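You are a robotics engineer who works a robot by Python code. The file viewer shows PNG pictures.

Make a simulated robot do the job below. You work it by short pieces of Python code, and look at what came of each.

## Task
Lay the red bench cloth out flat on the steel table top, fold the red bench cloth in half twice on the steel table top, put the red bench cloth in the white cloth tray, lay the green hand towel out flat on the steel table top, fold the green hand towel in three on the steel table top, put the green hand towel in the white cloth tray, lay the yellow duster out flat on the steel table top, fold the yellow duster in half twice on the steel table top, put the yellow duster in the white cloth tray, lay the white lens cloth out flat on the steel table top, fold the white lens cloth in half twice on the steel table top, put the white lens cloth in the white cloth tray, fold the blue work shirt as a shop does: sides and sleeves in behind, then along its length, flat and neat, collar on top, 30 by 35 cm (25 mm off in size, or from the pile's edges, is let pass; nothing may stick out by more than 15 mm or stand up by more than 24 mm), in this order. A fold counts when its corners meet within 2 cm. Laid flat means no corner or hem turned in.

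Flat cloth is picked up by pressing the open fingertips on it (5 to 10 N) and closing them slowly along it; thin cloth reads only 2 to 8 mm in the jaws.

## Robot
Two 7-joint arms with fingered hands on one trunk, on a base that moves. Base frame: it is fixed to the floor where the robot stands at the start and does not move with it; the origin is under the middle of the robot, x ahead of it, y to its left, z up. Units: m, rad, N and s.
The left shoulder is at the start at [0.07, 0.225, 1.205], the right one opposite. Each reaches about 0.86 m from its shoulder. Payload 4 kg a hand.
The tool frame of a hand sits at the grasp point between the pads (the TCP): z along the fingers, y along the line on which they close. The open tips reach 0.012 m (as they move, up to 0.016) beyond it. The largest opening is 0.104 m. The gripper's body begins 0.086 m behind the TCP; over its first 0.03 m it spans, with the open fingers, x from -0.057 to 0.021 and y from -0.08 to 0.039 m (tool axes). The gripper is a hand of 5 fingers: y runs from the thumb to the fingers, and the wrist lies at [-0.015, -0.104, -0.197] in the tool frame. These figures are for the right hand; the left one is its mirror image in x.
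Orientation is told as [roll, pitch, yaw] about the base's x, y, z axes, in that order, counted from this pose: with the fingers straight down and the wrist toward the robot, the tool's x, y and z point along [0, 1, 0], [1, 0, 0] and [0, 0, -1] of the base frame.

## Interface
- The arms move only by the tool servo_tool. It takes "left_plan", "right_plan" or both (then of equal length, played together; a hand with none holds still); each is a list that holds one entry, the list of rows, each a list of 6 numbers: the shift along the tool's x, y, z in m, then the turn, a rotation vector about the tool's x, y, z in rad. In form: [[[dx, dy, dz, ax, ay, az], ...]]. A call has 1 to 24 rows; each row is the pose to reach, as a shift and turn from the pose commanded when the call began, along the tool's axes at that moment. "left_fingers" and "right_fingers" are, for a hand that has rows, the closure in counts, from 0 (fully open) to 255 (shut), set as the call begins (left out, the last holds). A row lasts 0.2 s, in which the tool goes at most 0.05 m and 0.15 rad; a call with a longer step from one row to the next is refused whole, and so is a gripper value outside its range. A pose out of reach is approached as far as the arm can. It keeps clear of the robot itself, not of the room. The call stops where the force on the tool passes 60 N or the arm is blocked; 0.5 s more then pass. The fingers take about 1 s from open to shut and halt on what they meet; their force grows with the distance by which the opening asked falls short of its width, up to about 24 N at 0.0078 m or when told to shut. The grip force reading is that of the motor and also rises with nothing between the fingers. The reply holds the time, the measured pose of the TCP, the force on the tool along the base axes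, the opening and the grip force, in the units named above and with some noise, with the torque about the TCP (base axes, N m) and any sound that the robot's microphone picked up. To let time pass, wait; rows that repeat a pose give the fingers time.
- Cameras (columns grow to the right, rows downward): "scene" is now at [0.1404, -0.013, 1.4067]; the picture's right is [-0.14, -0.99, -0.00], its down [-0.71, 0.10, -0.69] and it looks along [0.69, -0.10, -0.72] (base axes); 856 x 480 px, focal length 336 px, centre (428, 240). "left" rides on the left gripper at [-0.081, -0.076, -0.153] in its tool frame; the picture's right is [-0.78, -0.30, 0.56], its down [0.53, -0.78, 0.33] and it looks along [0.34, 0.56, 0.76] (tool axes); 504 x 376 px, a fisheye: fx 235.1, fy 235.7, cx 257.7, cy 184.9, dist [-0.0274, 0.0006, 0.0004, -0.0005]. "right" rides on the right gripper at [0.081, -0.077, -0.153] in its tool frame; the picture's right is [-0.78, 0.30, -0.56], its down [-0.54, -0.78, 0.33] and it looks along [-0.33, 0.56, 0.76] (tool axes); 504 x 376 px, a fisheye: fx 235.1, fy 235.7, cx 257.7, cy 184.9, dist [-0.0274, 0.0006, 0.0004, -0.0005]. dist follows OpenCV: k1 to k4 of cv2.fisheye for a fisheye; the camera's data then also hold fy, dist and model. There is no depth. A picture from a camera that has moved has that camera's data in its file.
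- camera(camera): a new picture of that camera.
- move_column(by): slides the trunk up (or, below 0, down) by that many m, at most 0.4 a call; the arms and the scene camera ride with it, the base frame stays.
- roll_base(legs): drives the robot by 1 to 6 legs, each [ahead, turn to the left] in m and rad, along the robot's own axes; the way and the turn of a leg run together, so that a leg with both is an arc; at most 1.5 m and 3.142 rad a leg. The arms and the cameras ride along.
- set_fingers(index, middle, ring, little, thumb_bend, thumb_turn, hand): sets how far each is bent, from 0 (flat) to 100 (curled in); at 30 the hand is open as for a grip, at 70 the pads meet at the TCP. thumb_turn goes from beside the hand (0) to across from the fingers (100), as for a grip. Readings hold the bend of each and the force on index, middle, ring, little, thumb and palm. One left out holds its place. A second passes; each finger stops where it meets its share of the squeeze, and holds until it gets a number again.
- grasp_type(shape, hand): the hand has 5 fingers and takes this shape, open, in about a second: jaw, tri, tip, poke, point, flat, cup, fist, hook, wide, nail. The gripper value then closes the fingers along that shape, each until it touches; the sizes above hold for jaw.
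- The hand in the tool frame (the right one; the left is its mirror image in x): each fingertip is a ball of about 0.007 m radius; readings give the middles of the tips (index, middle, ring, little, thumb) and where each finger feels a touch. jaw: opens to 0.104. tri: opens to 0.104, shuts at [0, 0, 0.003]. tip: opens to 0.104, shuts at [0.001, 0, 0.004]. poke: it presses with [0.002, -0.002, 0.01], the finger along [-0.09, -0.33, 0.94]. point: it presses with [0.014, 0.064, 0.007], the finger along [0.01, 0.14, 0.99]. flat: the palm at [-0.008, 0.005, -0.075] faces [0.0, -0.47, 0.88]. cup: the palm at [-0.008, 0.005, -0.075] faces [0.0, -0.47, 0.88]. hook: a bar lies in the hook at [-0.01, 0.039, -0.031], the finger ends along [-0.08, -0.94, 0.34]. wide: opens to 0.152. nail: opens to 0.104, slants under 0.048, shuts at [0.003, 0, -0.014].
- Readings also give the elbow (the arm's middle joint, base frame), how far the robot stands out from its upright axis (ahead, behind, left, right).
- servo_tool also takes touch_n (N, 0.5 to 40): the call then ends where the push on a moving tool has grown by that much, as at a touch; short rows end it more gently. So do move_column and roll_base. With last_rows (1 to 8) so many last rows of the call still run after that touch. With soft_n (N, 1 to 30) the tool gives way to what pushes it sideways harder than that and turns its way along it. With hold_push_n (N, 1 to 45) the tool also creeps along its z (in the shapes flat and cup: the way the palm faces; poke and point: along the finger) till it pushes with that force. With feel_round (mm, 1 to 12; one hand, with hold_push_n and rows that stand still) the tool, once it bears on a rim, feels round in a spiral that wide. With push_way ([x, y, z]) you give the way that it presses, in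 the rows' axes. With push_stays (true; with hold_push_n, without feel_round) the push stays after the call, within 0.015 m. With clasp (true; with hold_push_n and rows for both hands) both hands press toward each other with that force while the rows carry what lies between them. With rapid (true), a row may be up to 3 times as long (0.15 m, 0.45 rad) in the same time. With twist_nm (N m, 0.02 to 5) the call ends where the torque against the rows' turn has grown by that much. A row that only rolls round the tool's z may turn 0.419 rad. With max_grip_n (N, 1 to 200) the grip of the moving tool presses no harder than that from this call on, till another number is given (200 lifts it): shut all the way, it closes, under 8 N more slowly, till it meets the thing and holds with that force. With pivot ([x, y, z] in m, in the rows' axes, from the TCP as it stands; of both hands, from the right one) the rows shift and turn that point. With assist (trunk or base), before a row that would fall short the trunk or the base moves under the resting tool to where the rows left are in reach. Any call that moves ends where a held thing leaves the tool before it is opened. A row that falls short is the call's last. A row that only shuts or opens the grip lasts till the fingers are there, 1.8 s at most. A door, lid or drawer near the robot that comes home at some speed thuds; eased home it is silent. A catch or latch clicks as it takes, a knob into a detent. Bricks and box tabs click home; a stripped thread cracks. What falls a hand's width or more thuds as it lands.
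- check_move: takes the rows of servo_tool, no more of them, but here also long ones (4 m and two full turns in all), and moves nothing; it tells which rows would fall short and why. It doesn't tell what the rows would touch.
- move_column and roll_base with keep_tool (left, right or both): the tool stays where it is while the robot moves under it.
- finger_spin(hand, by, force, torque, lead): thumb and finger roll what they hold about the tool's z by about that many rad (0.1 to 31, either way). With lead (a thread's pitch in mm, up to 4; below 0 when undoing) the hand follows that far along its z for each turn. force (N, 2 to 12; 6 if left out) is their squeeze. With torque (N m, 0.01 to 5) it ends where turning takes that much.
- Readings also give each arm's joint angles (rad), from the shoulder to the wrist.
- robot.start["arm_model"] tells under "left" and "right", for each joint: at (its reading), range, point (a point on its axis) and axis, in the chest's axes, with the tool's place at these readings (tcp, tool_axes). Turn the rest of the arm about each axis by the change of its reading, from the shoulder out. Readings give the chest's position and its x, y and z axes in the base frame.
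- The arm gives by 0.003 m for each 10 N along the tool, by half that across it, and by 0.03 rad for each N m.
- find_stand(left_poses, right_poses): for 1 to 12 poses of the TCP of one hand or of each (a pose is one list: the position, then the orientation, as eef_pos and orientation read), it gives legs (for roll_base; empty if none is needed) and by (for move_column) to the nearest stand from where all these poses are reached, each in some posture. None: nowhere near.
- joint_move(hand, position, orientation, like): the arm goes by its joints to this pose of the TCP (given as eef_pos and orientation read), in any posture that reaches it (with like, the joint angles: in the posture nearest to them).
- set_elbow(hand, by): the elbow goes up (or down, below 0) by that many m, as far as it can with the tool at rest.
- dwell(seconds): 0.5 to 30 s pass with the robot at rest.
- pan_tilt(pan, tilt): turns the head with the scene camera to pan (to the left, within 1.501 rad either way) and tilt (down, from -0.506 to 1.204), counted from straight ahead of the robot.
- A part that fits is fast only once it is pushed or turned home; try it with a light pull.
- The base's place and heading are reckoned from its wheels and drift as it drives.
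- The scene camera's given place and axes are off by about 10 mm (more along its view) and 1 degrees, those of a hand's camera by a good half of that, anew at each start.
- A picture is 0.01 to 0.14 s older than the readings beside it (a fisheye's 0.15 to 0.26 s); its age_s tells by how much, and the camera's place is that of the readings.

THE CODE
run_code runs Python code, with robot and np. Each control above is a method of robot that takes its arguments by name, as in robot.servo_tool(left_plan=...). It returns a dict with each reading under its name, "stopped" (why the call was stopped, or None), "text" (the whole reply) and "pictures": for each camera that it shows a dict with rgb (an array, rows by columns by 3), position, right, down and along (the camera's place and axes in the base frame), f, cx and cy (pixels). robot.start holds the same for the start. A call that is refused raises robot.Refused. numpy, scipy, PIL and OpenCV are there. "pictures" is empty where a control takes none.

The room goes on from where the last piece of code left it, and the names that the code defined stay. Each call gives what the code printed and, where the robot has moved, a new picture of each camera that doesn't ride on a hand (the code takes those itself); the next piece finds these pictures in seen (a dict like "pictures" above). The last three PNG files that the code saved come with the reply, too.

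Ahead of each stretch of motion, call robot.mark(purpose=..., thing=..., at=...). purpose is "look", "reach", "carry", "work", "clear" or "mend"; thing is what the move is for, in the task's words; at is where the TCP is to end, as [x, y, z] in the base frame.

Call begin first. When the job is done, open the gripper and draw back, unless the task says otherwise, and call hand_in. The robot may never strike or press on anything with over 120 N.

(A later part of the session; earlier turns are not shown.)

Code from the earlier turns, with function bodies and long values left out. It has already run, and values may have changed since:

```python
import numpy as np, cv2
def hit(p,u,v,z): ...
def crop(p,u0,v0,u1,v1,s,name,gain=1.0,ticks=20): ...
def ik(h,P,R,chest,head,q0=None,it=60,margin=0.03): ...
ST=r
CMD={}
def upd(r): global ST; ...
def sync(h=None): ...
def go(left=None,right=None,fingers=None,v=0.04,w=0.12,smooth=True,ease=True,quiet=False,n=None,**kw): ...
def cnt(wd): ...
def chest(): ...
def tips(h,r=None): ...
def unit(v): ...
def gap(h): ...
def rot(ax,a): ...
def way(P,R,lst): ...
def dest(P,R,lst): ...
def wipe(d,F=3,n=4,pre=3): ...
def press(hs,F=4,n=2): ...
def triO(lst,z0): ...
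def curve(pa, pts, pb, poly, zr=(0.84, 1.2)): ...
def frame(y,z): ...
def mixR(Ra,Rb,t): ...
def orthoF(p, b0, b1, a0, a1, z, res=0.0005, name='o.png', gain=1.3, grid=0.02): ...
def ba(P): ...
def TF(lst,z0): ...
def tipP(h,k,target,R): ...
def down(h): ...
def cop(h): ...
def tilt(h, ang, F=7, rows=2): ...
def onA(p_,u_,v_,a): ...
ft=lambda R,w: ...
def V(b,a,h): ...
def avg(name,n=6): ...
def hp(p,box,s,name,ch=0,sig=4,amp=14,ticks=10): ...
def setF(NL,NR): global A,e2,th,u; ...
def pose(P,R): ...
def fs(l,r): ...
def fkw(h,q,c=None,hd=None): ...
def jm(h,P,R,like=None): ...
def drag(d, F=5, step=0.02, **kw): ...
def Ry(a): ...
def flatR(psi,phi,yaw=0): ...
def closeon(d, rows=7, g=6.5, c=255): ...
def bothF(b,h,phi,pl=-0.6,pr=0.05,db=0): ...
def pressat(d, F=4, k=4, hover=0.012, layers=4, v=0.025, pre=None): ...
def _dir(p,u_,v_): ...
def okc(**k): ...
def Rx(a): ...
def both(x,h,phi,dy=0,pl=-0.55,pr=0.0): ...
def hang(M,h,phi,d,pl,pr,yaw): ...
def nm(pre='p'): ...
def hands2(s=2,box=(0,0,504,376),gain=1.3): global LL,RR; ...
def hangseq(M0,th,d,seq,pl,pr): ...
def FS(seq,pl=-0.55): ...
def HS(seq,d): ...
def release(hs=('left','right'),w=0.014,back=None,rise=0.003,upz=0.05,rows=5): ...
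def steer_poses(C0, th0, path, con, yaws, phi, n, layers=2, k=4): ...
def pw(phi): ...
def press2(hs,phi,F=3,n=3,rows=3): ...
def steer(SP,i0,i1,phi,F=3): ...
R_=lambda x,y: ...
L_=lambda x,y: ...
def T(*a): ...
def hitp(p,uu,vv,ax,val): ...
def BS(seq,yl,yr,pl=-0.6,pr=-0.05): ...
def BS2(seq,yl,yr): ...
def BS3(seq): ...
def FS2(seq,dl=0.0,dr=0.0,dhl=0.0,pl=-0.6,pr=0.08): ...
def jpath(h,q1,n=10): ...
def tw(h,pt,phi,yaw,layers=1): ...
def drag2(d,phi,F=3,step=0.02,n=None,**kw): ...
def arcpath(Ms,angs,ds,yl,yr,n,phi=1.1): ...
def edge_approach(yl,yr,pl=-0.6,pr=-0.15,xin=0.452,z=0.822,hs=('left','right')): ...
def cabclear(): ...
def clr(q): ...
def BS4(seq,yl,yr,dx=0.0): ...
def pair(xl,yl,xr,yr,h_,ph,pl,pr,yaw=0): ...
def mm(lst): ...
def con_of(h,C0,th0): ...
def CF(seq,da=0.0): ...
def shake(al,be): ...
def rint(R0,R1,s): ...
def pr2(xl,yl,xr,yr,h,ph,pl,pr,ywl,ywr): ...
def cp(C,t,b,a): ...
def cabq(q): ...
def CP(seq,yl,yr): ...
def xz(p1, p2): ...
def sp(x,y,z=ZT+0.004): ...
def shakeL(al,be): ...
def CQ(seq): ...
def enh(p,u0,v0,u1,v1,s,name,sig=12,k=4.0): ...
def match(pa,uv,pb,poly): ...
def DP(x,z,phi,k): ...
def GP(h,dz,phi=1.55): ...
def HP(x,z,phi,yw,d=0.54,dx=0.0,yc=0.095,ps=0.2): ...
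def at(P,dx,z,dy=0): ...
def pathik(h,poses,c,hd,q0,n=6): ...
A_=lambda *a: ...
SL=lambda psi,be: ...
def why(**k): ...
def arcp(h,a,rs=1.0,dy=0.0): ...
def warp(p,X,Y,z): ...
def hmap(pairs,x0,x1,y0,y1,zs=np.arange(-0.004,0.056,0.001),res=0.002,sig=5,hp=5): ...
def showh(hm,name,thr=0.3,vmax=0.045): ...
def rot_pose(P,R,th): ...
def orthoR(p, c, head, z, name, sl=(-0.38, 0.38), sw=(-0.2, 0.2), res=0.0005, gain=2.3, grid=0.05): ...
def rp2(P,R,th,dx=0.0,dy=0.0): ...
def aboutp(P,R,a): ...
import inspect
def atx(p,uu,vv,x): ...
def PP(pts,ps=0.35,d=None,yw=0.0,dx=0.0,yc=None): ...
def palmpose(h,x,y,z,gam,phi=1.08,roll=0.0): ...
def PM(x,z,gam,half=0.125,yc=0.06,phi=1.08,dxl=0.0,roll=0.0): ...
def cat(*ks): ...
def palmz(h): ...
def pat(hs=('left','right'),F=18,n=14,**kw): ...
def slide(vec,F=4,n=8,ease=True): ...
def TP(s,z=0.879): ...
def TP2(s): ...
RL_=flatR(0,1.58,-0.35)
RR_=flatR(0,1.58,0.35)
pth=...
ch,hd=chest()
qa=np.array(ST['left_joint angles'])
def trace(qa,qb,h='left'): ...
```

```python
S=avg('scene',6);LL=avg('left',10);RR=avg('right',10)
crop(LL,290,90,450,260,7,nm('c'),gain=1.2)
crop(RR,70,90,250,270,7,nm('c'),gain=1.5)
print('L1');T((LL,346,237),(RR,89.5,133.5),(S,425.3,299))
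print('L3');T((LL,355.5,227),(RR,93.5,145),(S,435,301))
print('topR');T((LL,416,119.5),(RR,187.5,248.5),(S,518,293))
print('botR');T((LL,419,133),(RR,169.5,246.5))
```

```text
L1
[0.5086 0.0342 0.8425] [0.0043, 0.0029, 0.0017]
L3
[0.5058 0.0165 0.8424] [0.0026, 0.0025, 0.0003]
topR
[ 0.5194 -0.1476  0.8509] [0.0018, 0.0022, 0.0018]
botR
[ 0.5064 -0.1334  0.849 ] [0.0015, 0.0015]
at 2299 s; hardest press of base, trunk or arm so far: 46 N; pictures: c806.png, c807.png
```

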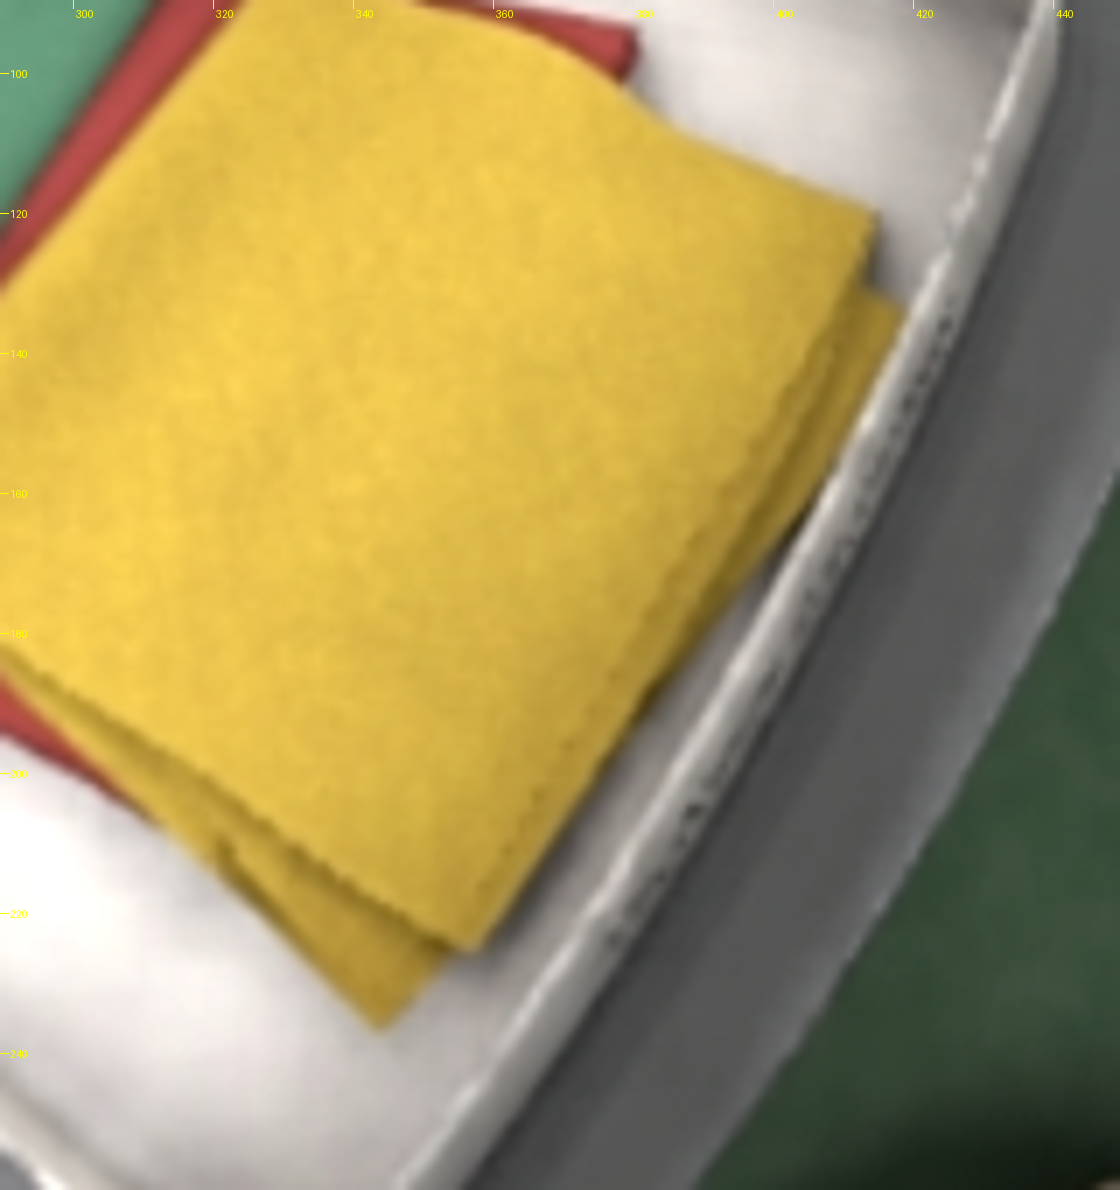

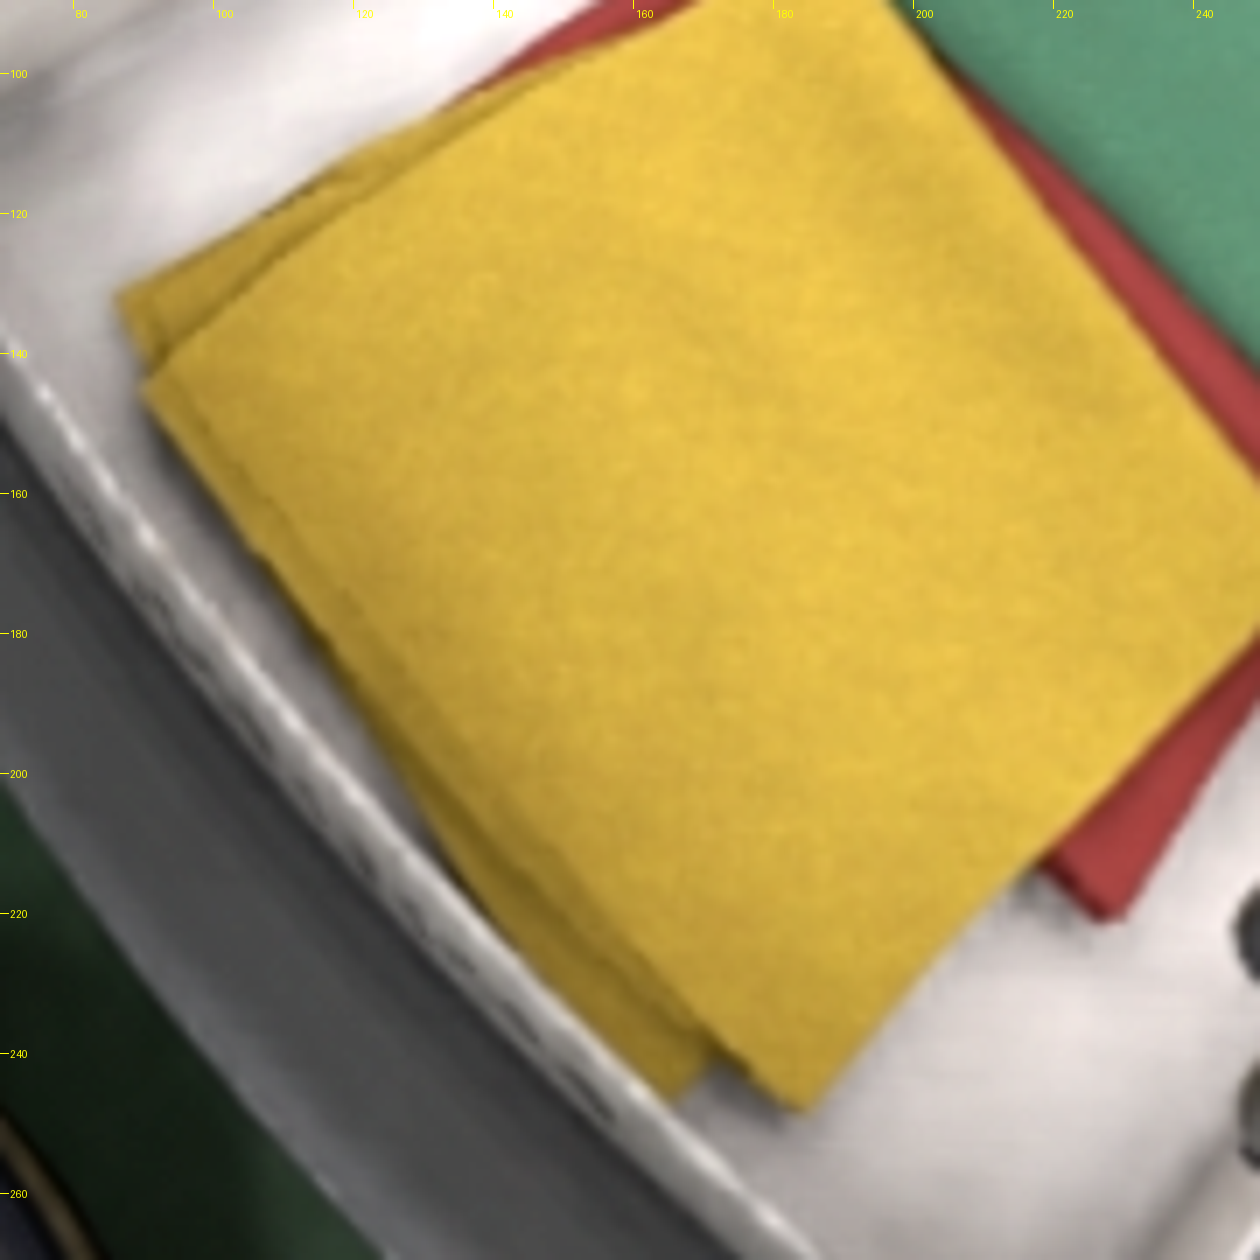

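```python
print(np.round(hit(LL,344,236.5,0.848),4),np.round(hit(LL,357,225.5,0.852),4),np.round(hit(LL,321,214,0.853),4))
print(np.round(hit(RR,184.5,248.7,0.855),4),np.round(hit(RR,200,230,0.86),4),np.round(hit(RR,218,211.5,0.875),4),np.round(hit(RR,227.5,221,0.856),4))
print('rim',np.round(hit(LL,375,220,0.883),4),np.round(hit(RR,160,245,0.883),4),np.round(hit(RR,181,264,0.883),4))
k=dict(left=[(np.array([0.534,0.052,0.925]),RL_),(np.array([0.532,0.046,0.875]),RL_)],right=[(np.array([0.543,-0.170,0.92]),RR_),(np.array([0.541,-0.169,0.875]),RR_)])
print(why(**k))
if okc(**k):
    go(left=k['left'][:1],right=k['right'][:1],fingers={'left':cnt(0.004)},n=6,quiet=True)
    go(left=k['left'][1:],right=k['right'][1:],v=0.014)
print(np.round(tips('left'),4));print(np.round(tips('right'),4))
hands2(s=1.8,gain=1.3)
```

```text
[0.5052 0.0346 0.848 ] [0.5004 0.0141 0.852 ] [0.5469 0.0329 0.853 ]
[ 0.5177 -0.1457  0.855 ] [ 0.5444 -0.1422  0.86  ] [ 0.569  -0.1396  0.875 ] [ 0.5805 -0.1577  0.856 ]
rim [ 0.4805 -0.0023  0.883 ] [ 0.4937 -0.124   0.883 ] [ 0.4966 -0.1504  0.883 ]
[]
left p [0.5327, 0.0462, 0.8748] o [0.005, 0.009, -0.35] F [-0.9, 0.5, -0.6] w 0.0044 gf 0.1 ff [0.1, 0.0, 0.1, 0.0, 0.1, 0.1] el [0.392, 0.4012, 1.0868]
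right p [0.5415, -0.1696, 0.8751] o [0.002, 0.006, 0.35] F [0.9, 1.6, -0.3] w 0.0038 gf 0.1 ff [0.0, 0.0, 0.1, 0.1, 0.0, 0.1] el [0.3206, -0.4655, 1.2136]
t 2301.9 stopped None 
[[0.5386 0.0357 0.8712]
 [0.5444 0.0517 0.8714]
 [0.5351 0.0725 0.9302]
 [0.5369 0.0822 0.9371]
 [0.5237 0.0498 0.8721]]
[[ 0.547  -0.158   0.8706]
 [ 0.5534 -0.1751  0.871 ]
 [ 0.5439 -0.1951  0.9309]
 [ 0.5472 -0.2072  0.9369]
 [ 0.5319 -0.1727  0.8725]]
at 2302 s; hardest press of base, trunk or arm so far: 46 N; pictures: scene, h808.png
```

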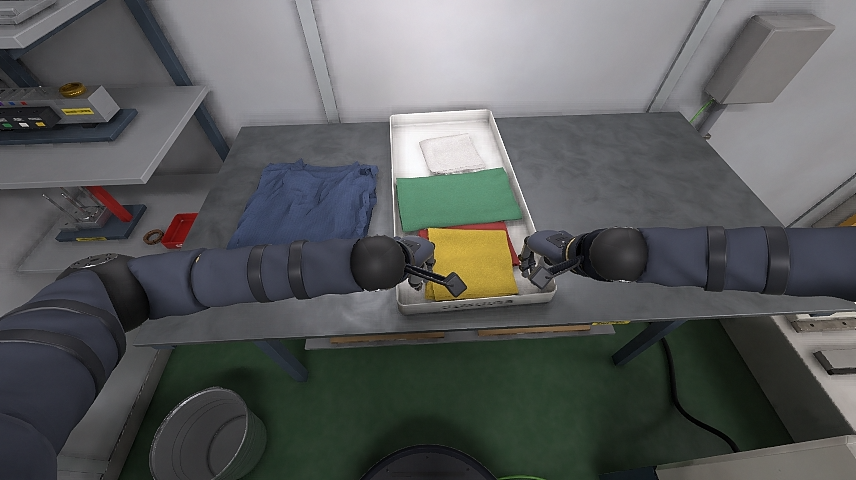

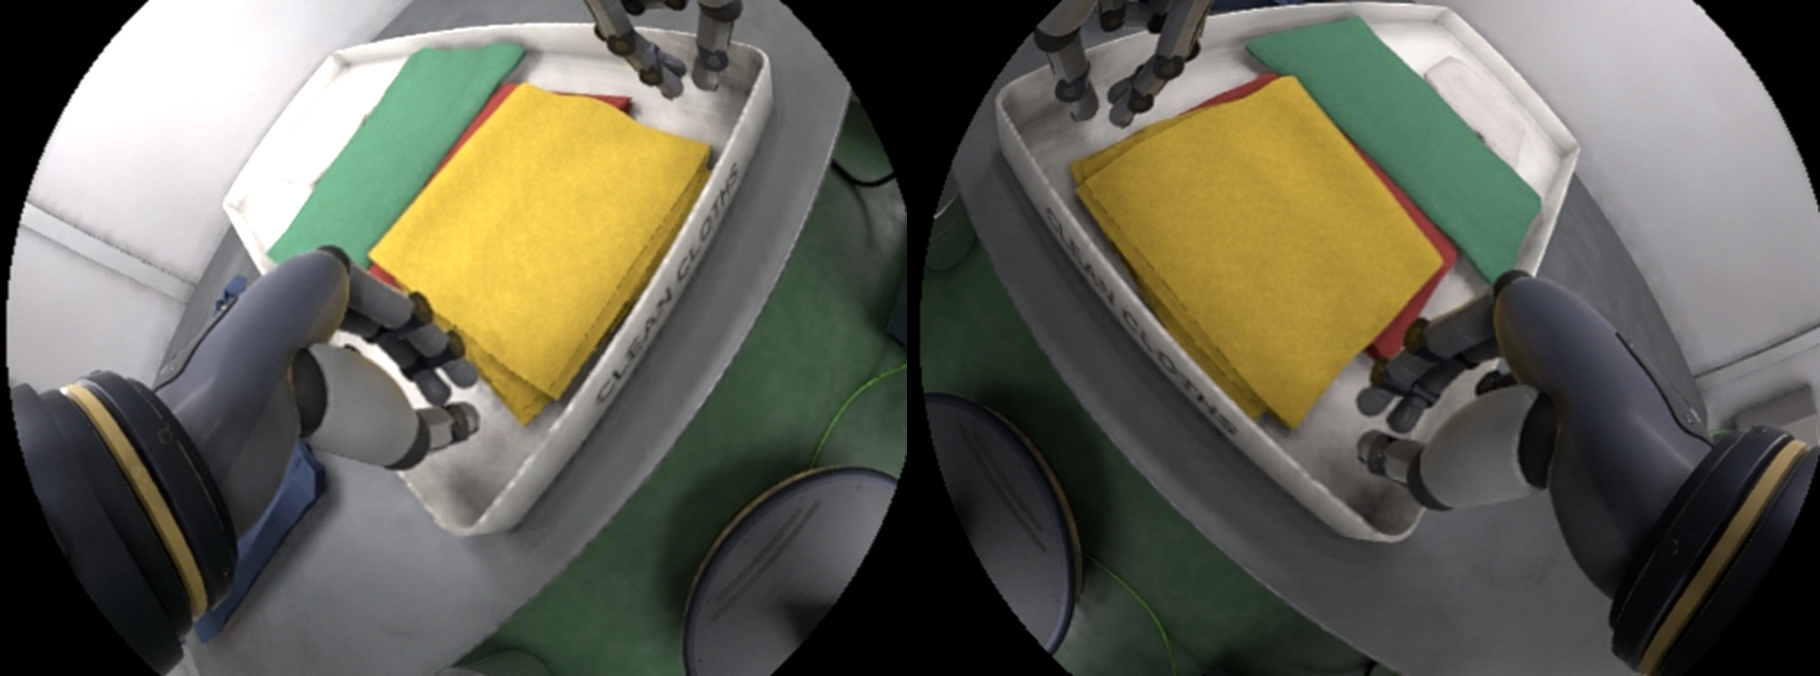

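```python
RL2=flatR(0,1.66,-0.35); RR2=flatR(0,1.66,0.35)
k=dict(left=[(np.array([0.524,0.0452,0.863]),RL2)],right=[(np.array([0.538,-0.168,0.860]),RR2)])
if okc(**k):
    go(**k,v=0.008,w=0.05,quiet=True)
    go(left=[(np.array([0.524,0.0452,0.852]),RL2)],n=4,touch_n=1.5)
    sync()
print(np.round(tips('left'),4));print(np.round(tips('right'),4)); print(ST['left_finger forces'],ST['left_force'])
hands2(s=1.8,gain=1.3)
```

```text
left p [0.5237, 0.0449, 0.8585] o [-0.004, 0.088, -0.35] F [0.5, 0.3, 0.6] w 0.0043 gf 0.1 ff [0.1, 0.0, 0.0, 0.0, 0.0, 0.1] el [0.3909, 0.3917, 1.0822]
t 2304.0 stopped stopped in row 4 (left hand): the force on the tool changed by as much as was asked; the commanded pose now lies on the row's line, as far along as the tool got 
[[0.5293 0.0344 0.8542]
 [0.5351 0.0505 0.8543]
 [0.5303 0.0702 0.914 ]
 [0.5327 0.0798 0.9209]
 [0.5145 0.0486 0.8566]]
[[ 0.5441 -0.1579  0.8549]
 [ 0.5505 -0.175   0.8554]
 [ 0.5458 -0.1933  0.9164]
 [ 0.5495 -0.2052  0.9224]
 [ 0.5292 -0.1726  0.8584]]
[0.1, 0.0, 0.0, 0.0, 0.0, 0.1] [0.5, 0.3, 0.6]
at 2304 s; hardest press of base, trunk or arm so far: 46 N; pictures: scene, h809.png
```

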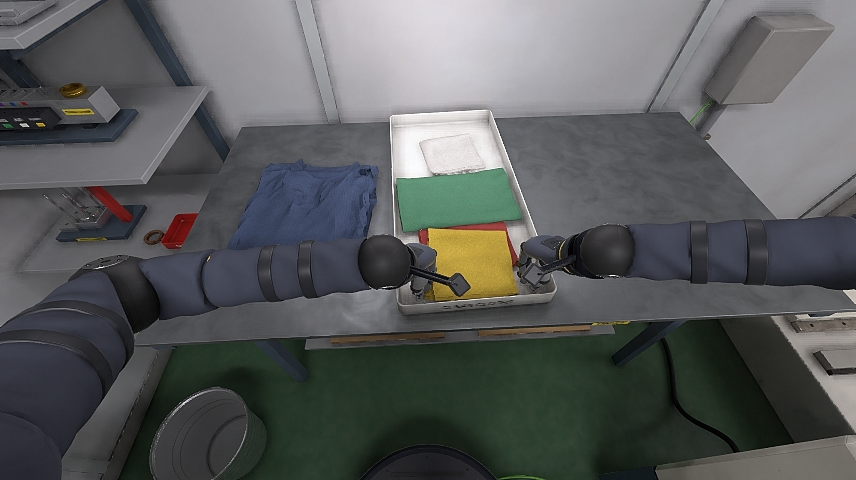

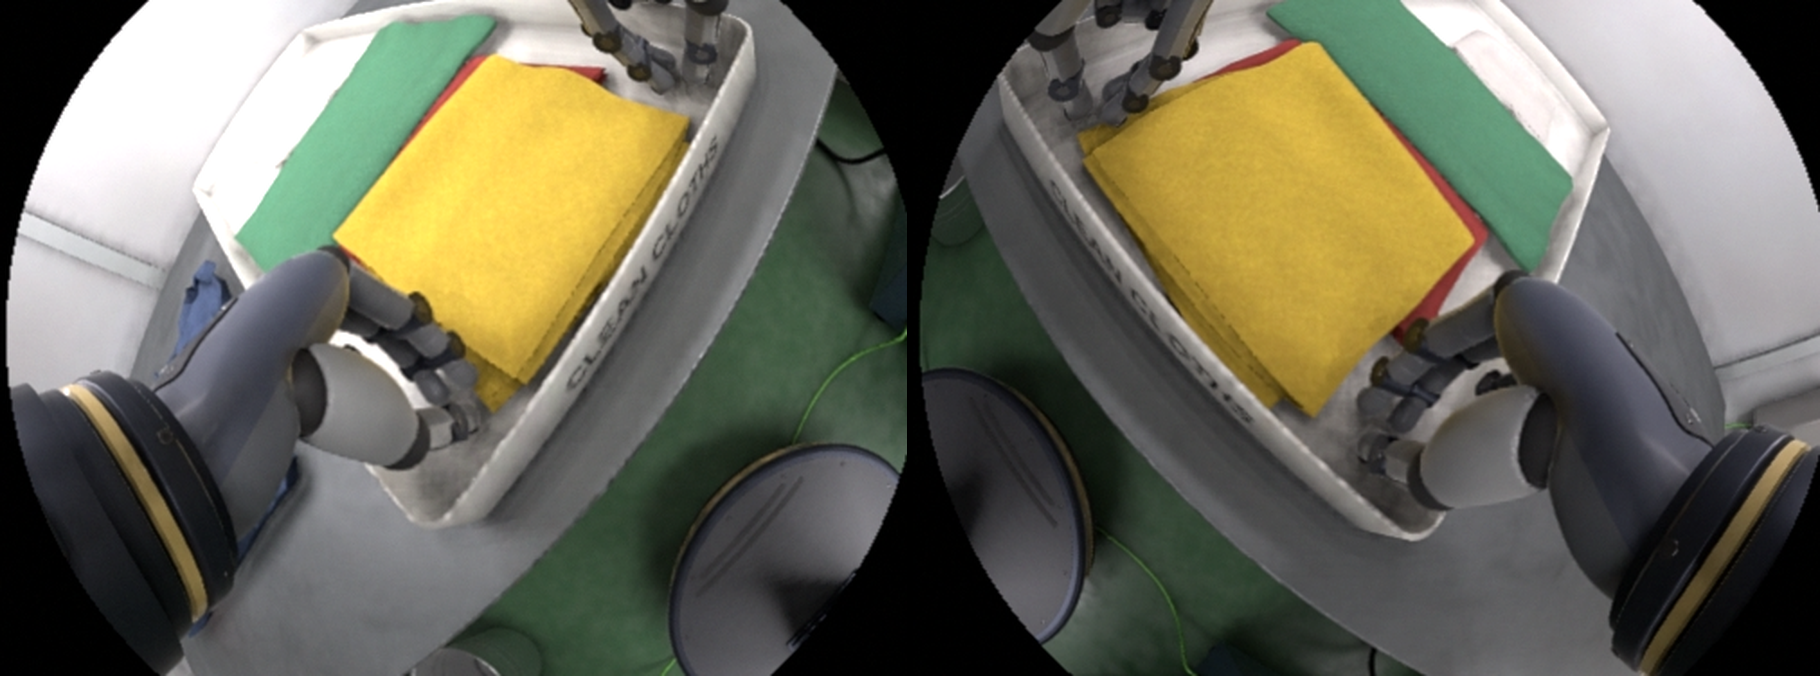

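```python
P,R=CMD['right']
go(right=[(P+np.array([-0.002,0.018,0.0]),R)],n=7)
print(np.round(tips('right'),4))
LL=avg('left',6);RR=avg('right',6)
crop(LL,220,30,420,250,5,nm('c'),gain=1.2)
crop(RR,70,50,300,260,5,nm('c'),gain=1.4)
```

```text
right p [0.5366, -0.1518, 0.8608] o [0.001, 0.088, 0.351] F [0.4, 0.2, 0.4] w 0.0038 gf 0.1 ff [0.0, 0.1, 0.1, 0.1, 0.0, 0.0] el [0.3457, -0.4457, 1.2126]
t 2305.9 stopped None 
[[ 0.5417 -0.1403  0.8555]
 [ 0.5481 -0.1574  0.856 ]
 [ 0.5434 -0.1757  0.917 ]
 [ 0.5471 -0.1876  0.923 ]
 [ 0.5268 -0.155   0.859 ]]
at 2306 s; hardest press of base, trunk or arm so far: 46 N; pictures: scene, c810.png, c811.png
```

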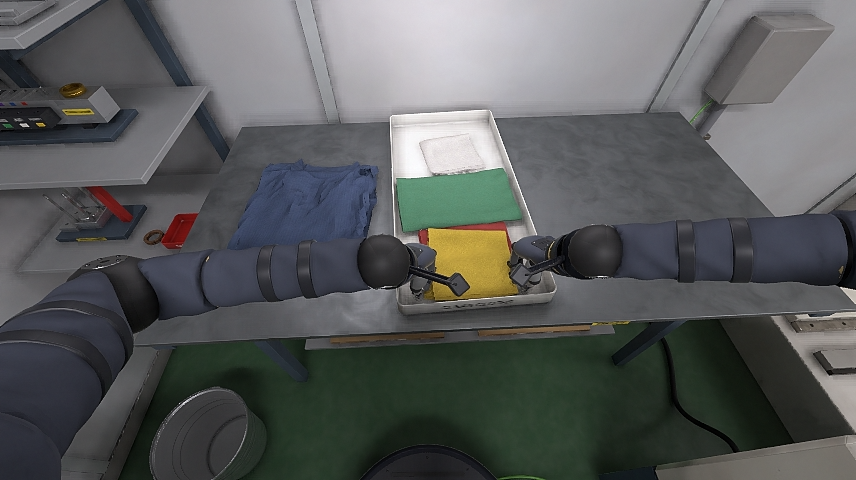

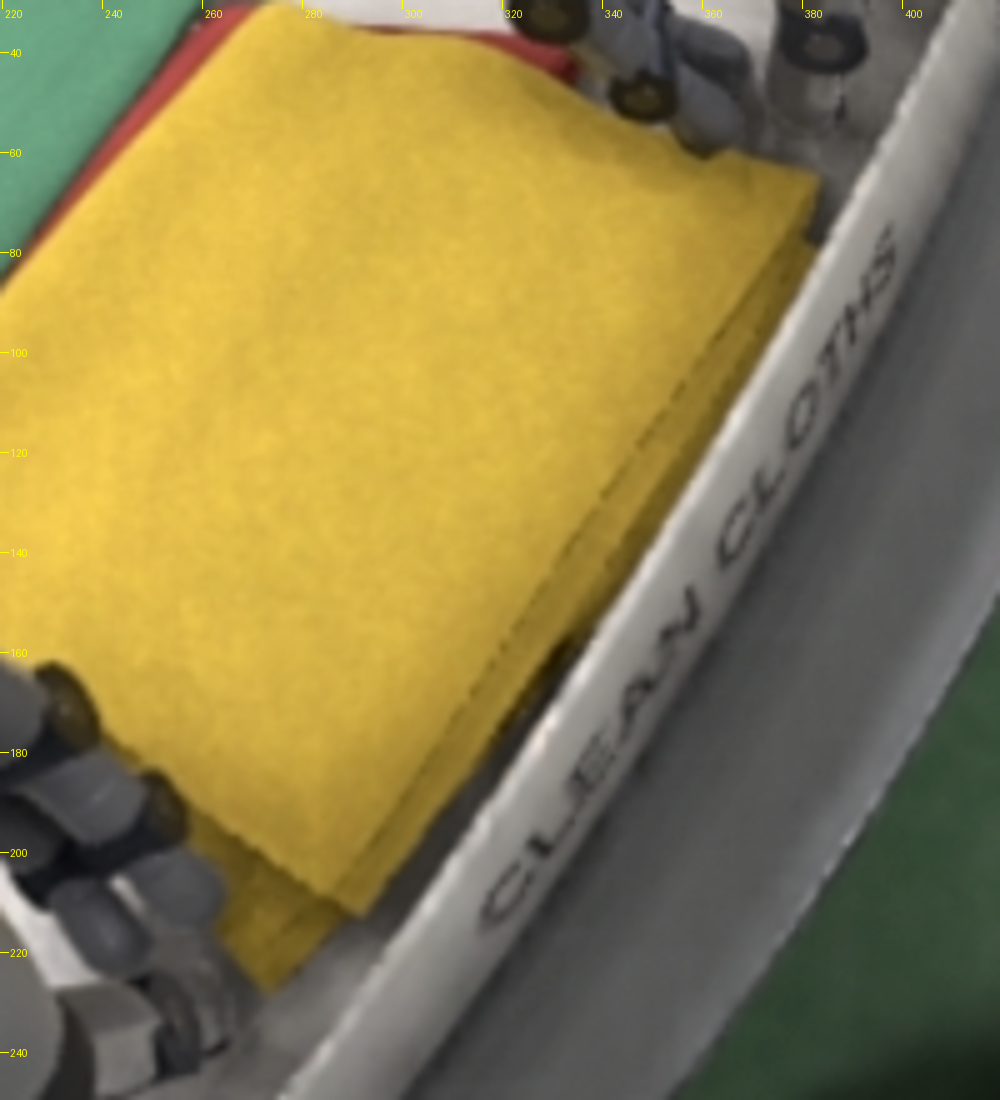

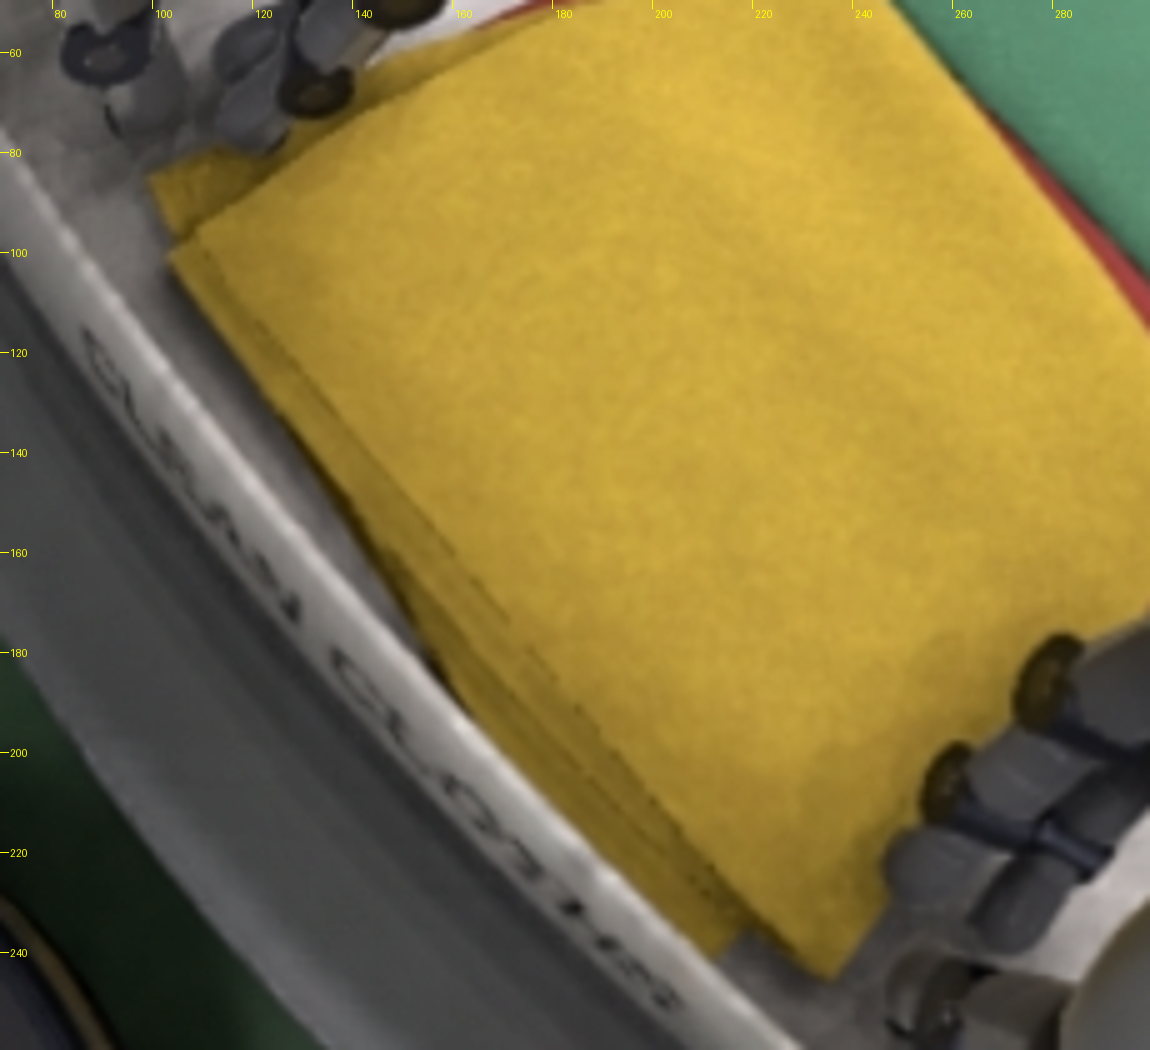

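```python
P,R=CMD['right']
go(right=[(P+np.array([0,0.002,-0.002]),R),(P+np.array([-0.001,0.009,-0.002]),R)],n=6)
print(np.round(tips('right'),4))
LL=avg('left',6);RR=avg('right',6)
crop(LL,220,30,420,250,5,nm('c'),gain=1.2)
crop(RR,70,50,300,260,5,nm('c'),gain=1.4)
```

```text
right p [0.5359, -0.1431, 0.8587] o [0.001, 0.088, 0.351] F [0.3, -1.3, 1.4] w 0.0038 gf 0.0 ff [0.0, 0.0, 0.0, 0.0, 0.1, 0.0] el [0.3527, -0.439, 1.2106]
t 2307.4 stopped None 
[[ 0.541  -0.1316  0.8534]
 [ 0.5474 -0.1487  0.8539]
 [ 0.5427 -0.167   0.9149]
 [ 0.5464 -0.1789  0.9209]
 [ 0.5261 -0.1463  0.8569]]
at 2307 s; hardest press of base, trunk or arm so far: 46 N; pictures: scene, c812.png, c813.png
```

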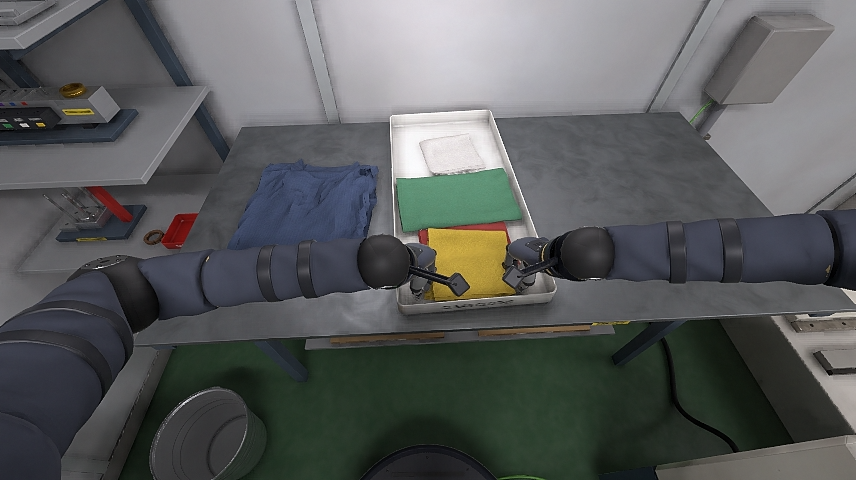

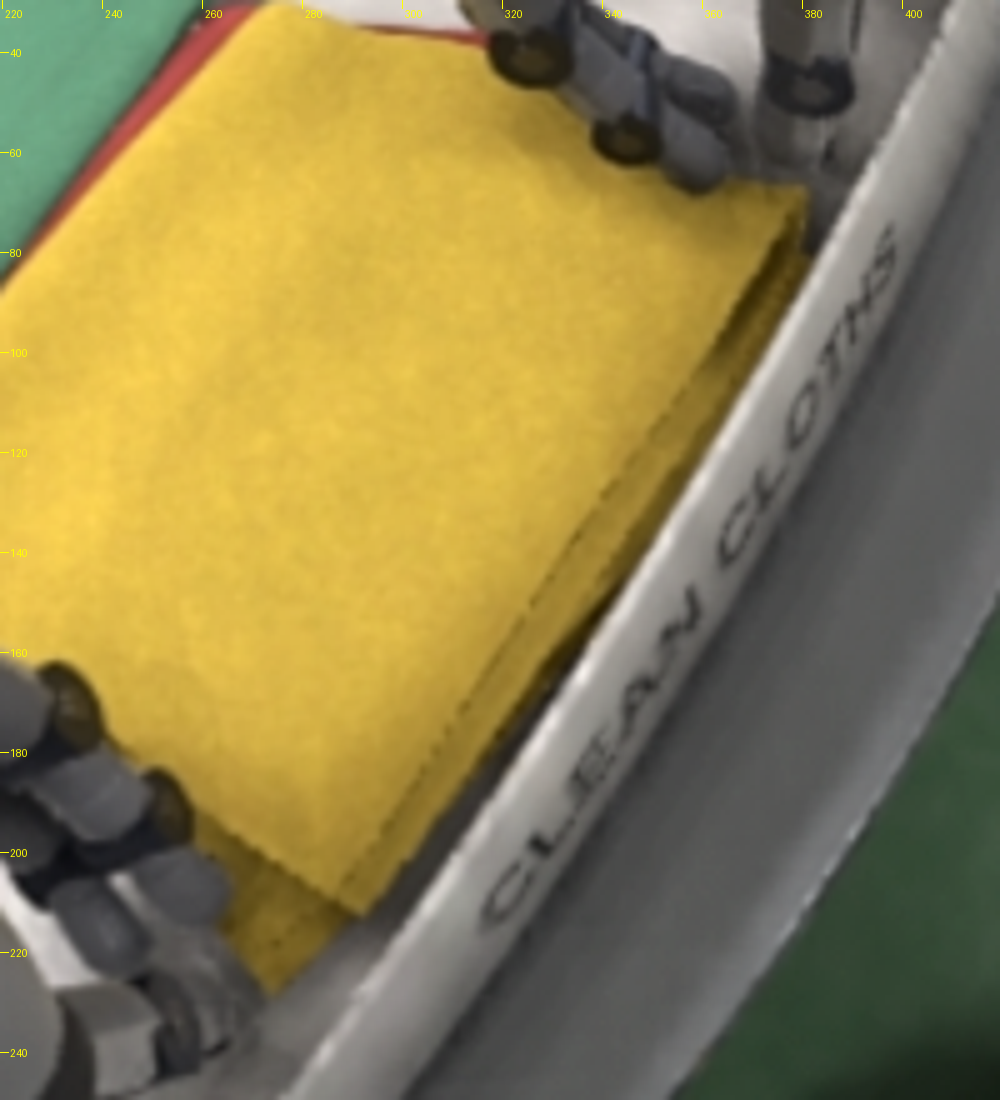

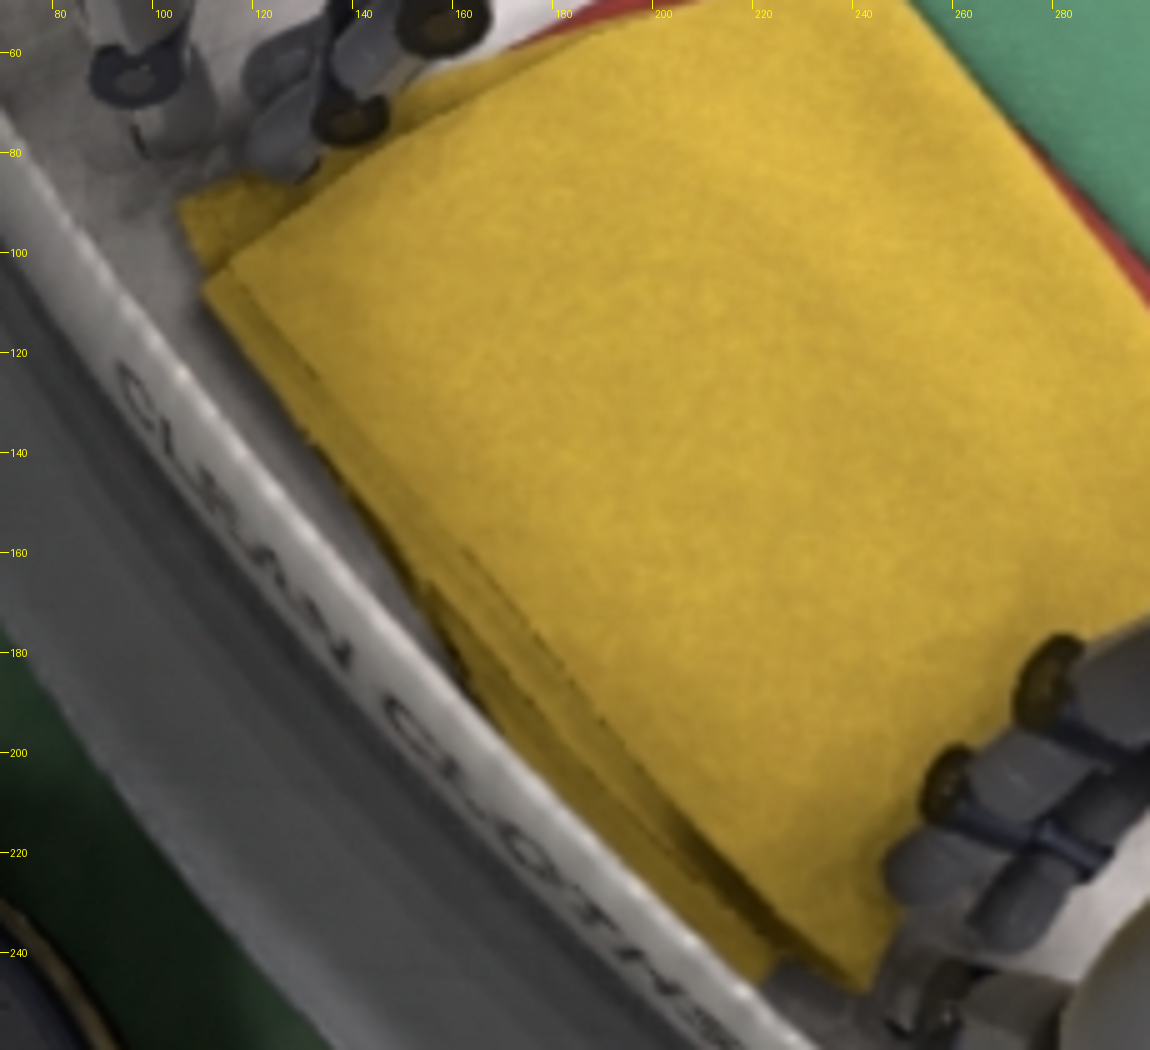

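```python
print(np.round(hit(LL,274,228.5,0.848),4),np.round(hit(LL,292.5,212.5,0.852),4),np.round(hit(LL,287,208,0.855),4))
RL3=flatR(0,1.82,-1.42)
P,R=CMD['left']
pth=[(P+np.array([0,0.002,0.02]),R),(np.array([0.52,0.04,0.915]),rint(R,RL3,0.3)),(np.array([0.515,0.033,0.935]),RL3)]
print(why(left=pth+[(np.array([0.508,0.03,0.86]),RL3)]))
if okc(left=pth):
    go(left=pth,v=0.015,w=0.11)
    upd(robot.grasp_type(shape='tip',hand='left'))
    go(left=[(np.array([0.512,0.031,0.915]),RL3)],fingers={'left':cnt(0.03)},n=6)
print(np.round(tips('left'),4),np.round(ST['left_joint angles'],2))
hands2(s=1.8,gain=1.3)
```

```text
[0.5068 0.0389 0.848 ] [0.5014 0.0177 0.852 ] [0.5063 0.0176 0.855 ]
[]
left p [0.5159, 0.0342, 0.9351] o [0.0, 0.248, -1.422] F [0.0, 0.7, 0.1] w 0.0043 gf 0.0 ff [0.0, 0.0, 0.0, 0.0, 0.1, 0.0] el [0.4313, 0.3852, 1.1577]
t 2310.4 stopped None 
left p [0.5123, 0.0308, 0.9151] o [0.0, 0.25, -1.42] F [0.6, -0.7, 0.2] w 0.0323 gf 0.0 ff [0.0, 0.1, 0.0, 0.0, 0.0, 0.1] el [0.4284, 0.3783, 1.147]
t 2313.0 stopped None 
[[0.5142 0.0144 0.9079]
 [0.5231 0.024  0.9626]
 [0.5379 0.0275 0.9712]
 [0.5493 0.0292 0.9782]
 [0.5083 0.0507 0.918 ]] [ 1.23  0.43 -1.52  1.78  1.29 -1.16 -0.1 ]
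at 2313 s; hardest press of base, trunk or arm so far: 46 N; pictures: scene, h814.png
```

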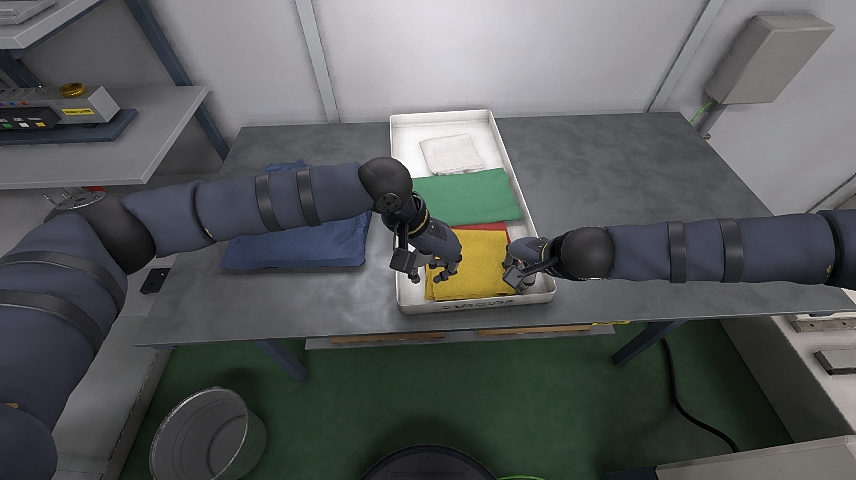

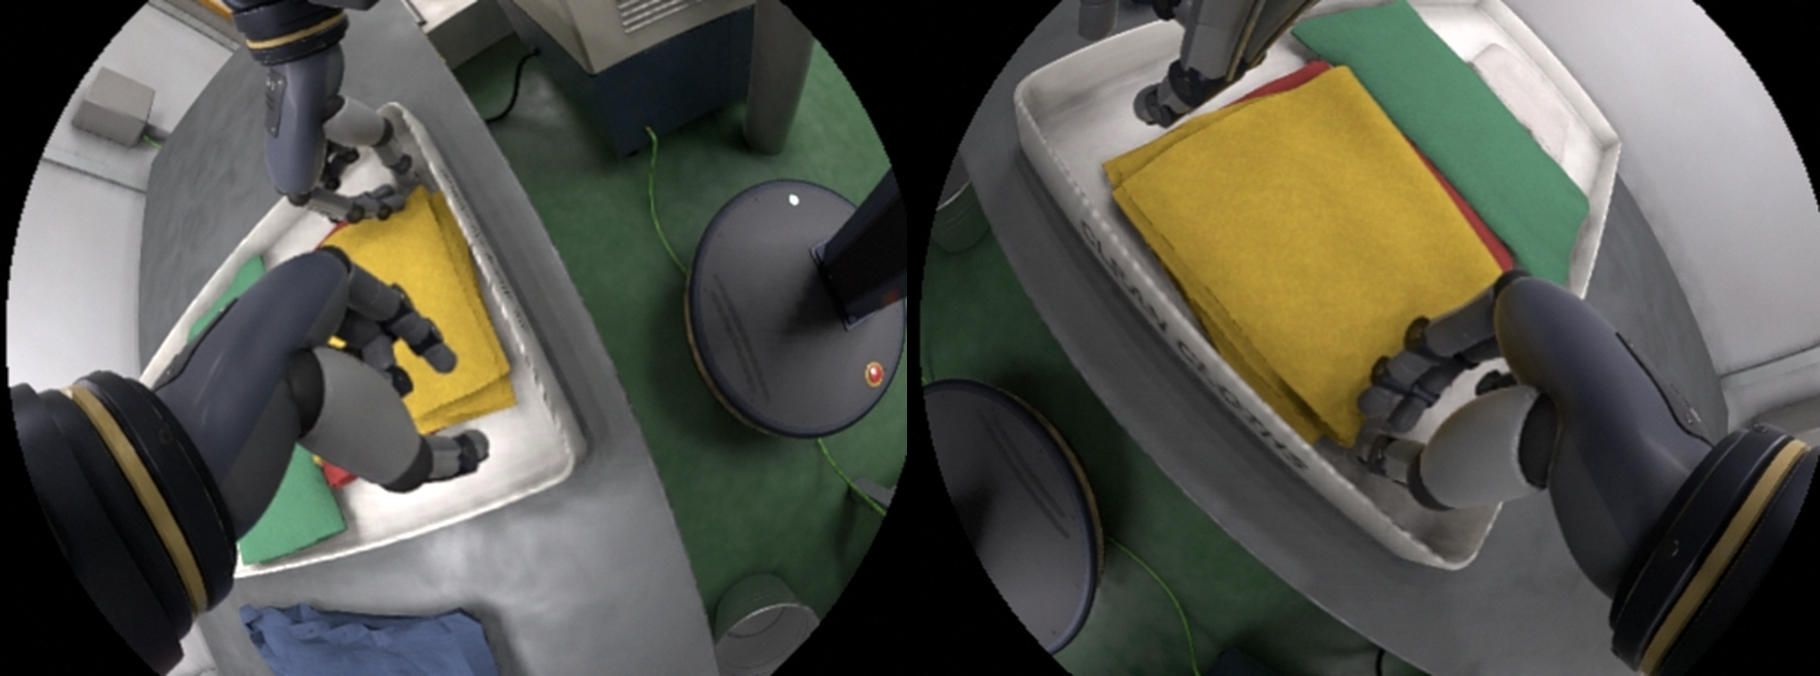

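```python
LLa=LL
LL=avg('left',8);RR=avg('right',8)
crop(LL,225,150,325,250,10,nm('c'),gain=1.4)
print('L1',np.round(hit(LL,286.5,224.5,0.848),4),'L3',np.round(hit(LL,283.5,207.5,0.852),4))
T((LLa,274,228.5),(LL,286.5,224.5),(RR,109,89.5))
T((LLa,292.5,212.5),(LL,283.5,207.5),(RR,114,107))
```

```text
L1 [0.5062 0.0401 0.848 ] L3 [0.5016 0.0222 0.852 ]
[0.5152 0.0389 0.8433] [0.0079, 0.0068, 0.0013]
[0.5067 0.0233 0.8338] [0.0082, 0.0045, 0.0055]
at 2313 s; hardest press of base, trunk or arm so far: 46 N; pictures: c815.png
```

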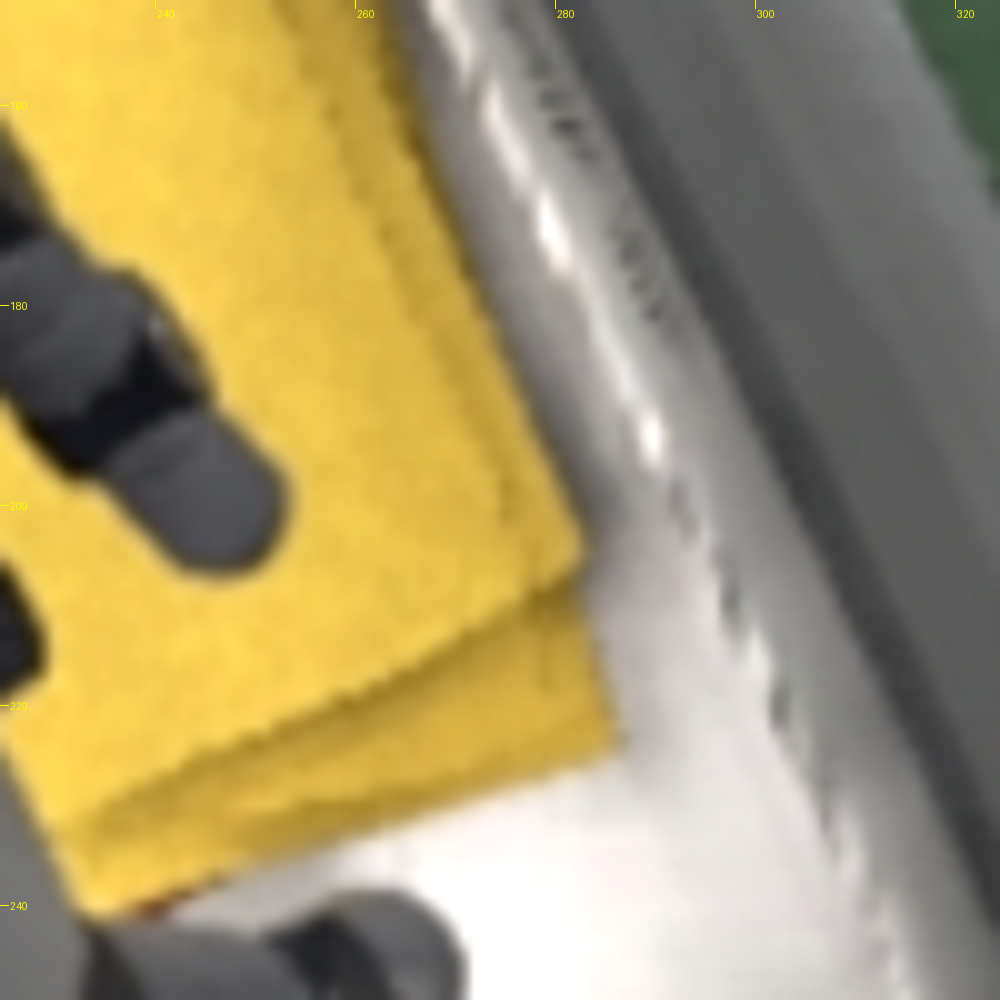

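```python
go(left=[(np.array([0.5015,0.0304,0.885]),RL3),(np.array([0.5015,0.0304,0.870]),RL3)],v=0.012,quiet=True)
go(left=[(np.array([0.5015,0.0304,0.858]),RL3)],n=5,touch_n=2.0,quiet=True); sync()
print(np.round(tips('left')[[0,4]],4),ST['left_force'],ST['stopped'])
LL=avg('left',6); crop(LL,215,150,315,250,8,nm('c'),gain=1.4)
```

```text
left p [0.5017, 0.0306, 0.862] o [0.0, 0.248, -1.42] F [0.0, 0.3, 2.0] w 0.0286 gf 0.0 ff [0.1, 0.0, 0.0, 0.0, 0.0, 0.0] el [0.4201, 0.3758, 1.122]
t 2316.2 stopped stopped in row 5 (left hand): the force on the tool changed by as much as was asked; the commanded pose now lies on the row's line, as far along as the tool got 
[[0.5048 0.0113 0.853 ]
 [0.4984 0.0533 0.8646]] [0.0, 0.3, 2.0] stopped in row 5 (left hand): the force on the tool changed by as much as was asked; the commanded pose now lies on the row's line, as far along as the tool got
at 2316 s; hardest press of base, trunk or arm so far: 46 N; pictures: scene, c816.png
```

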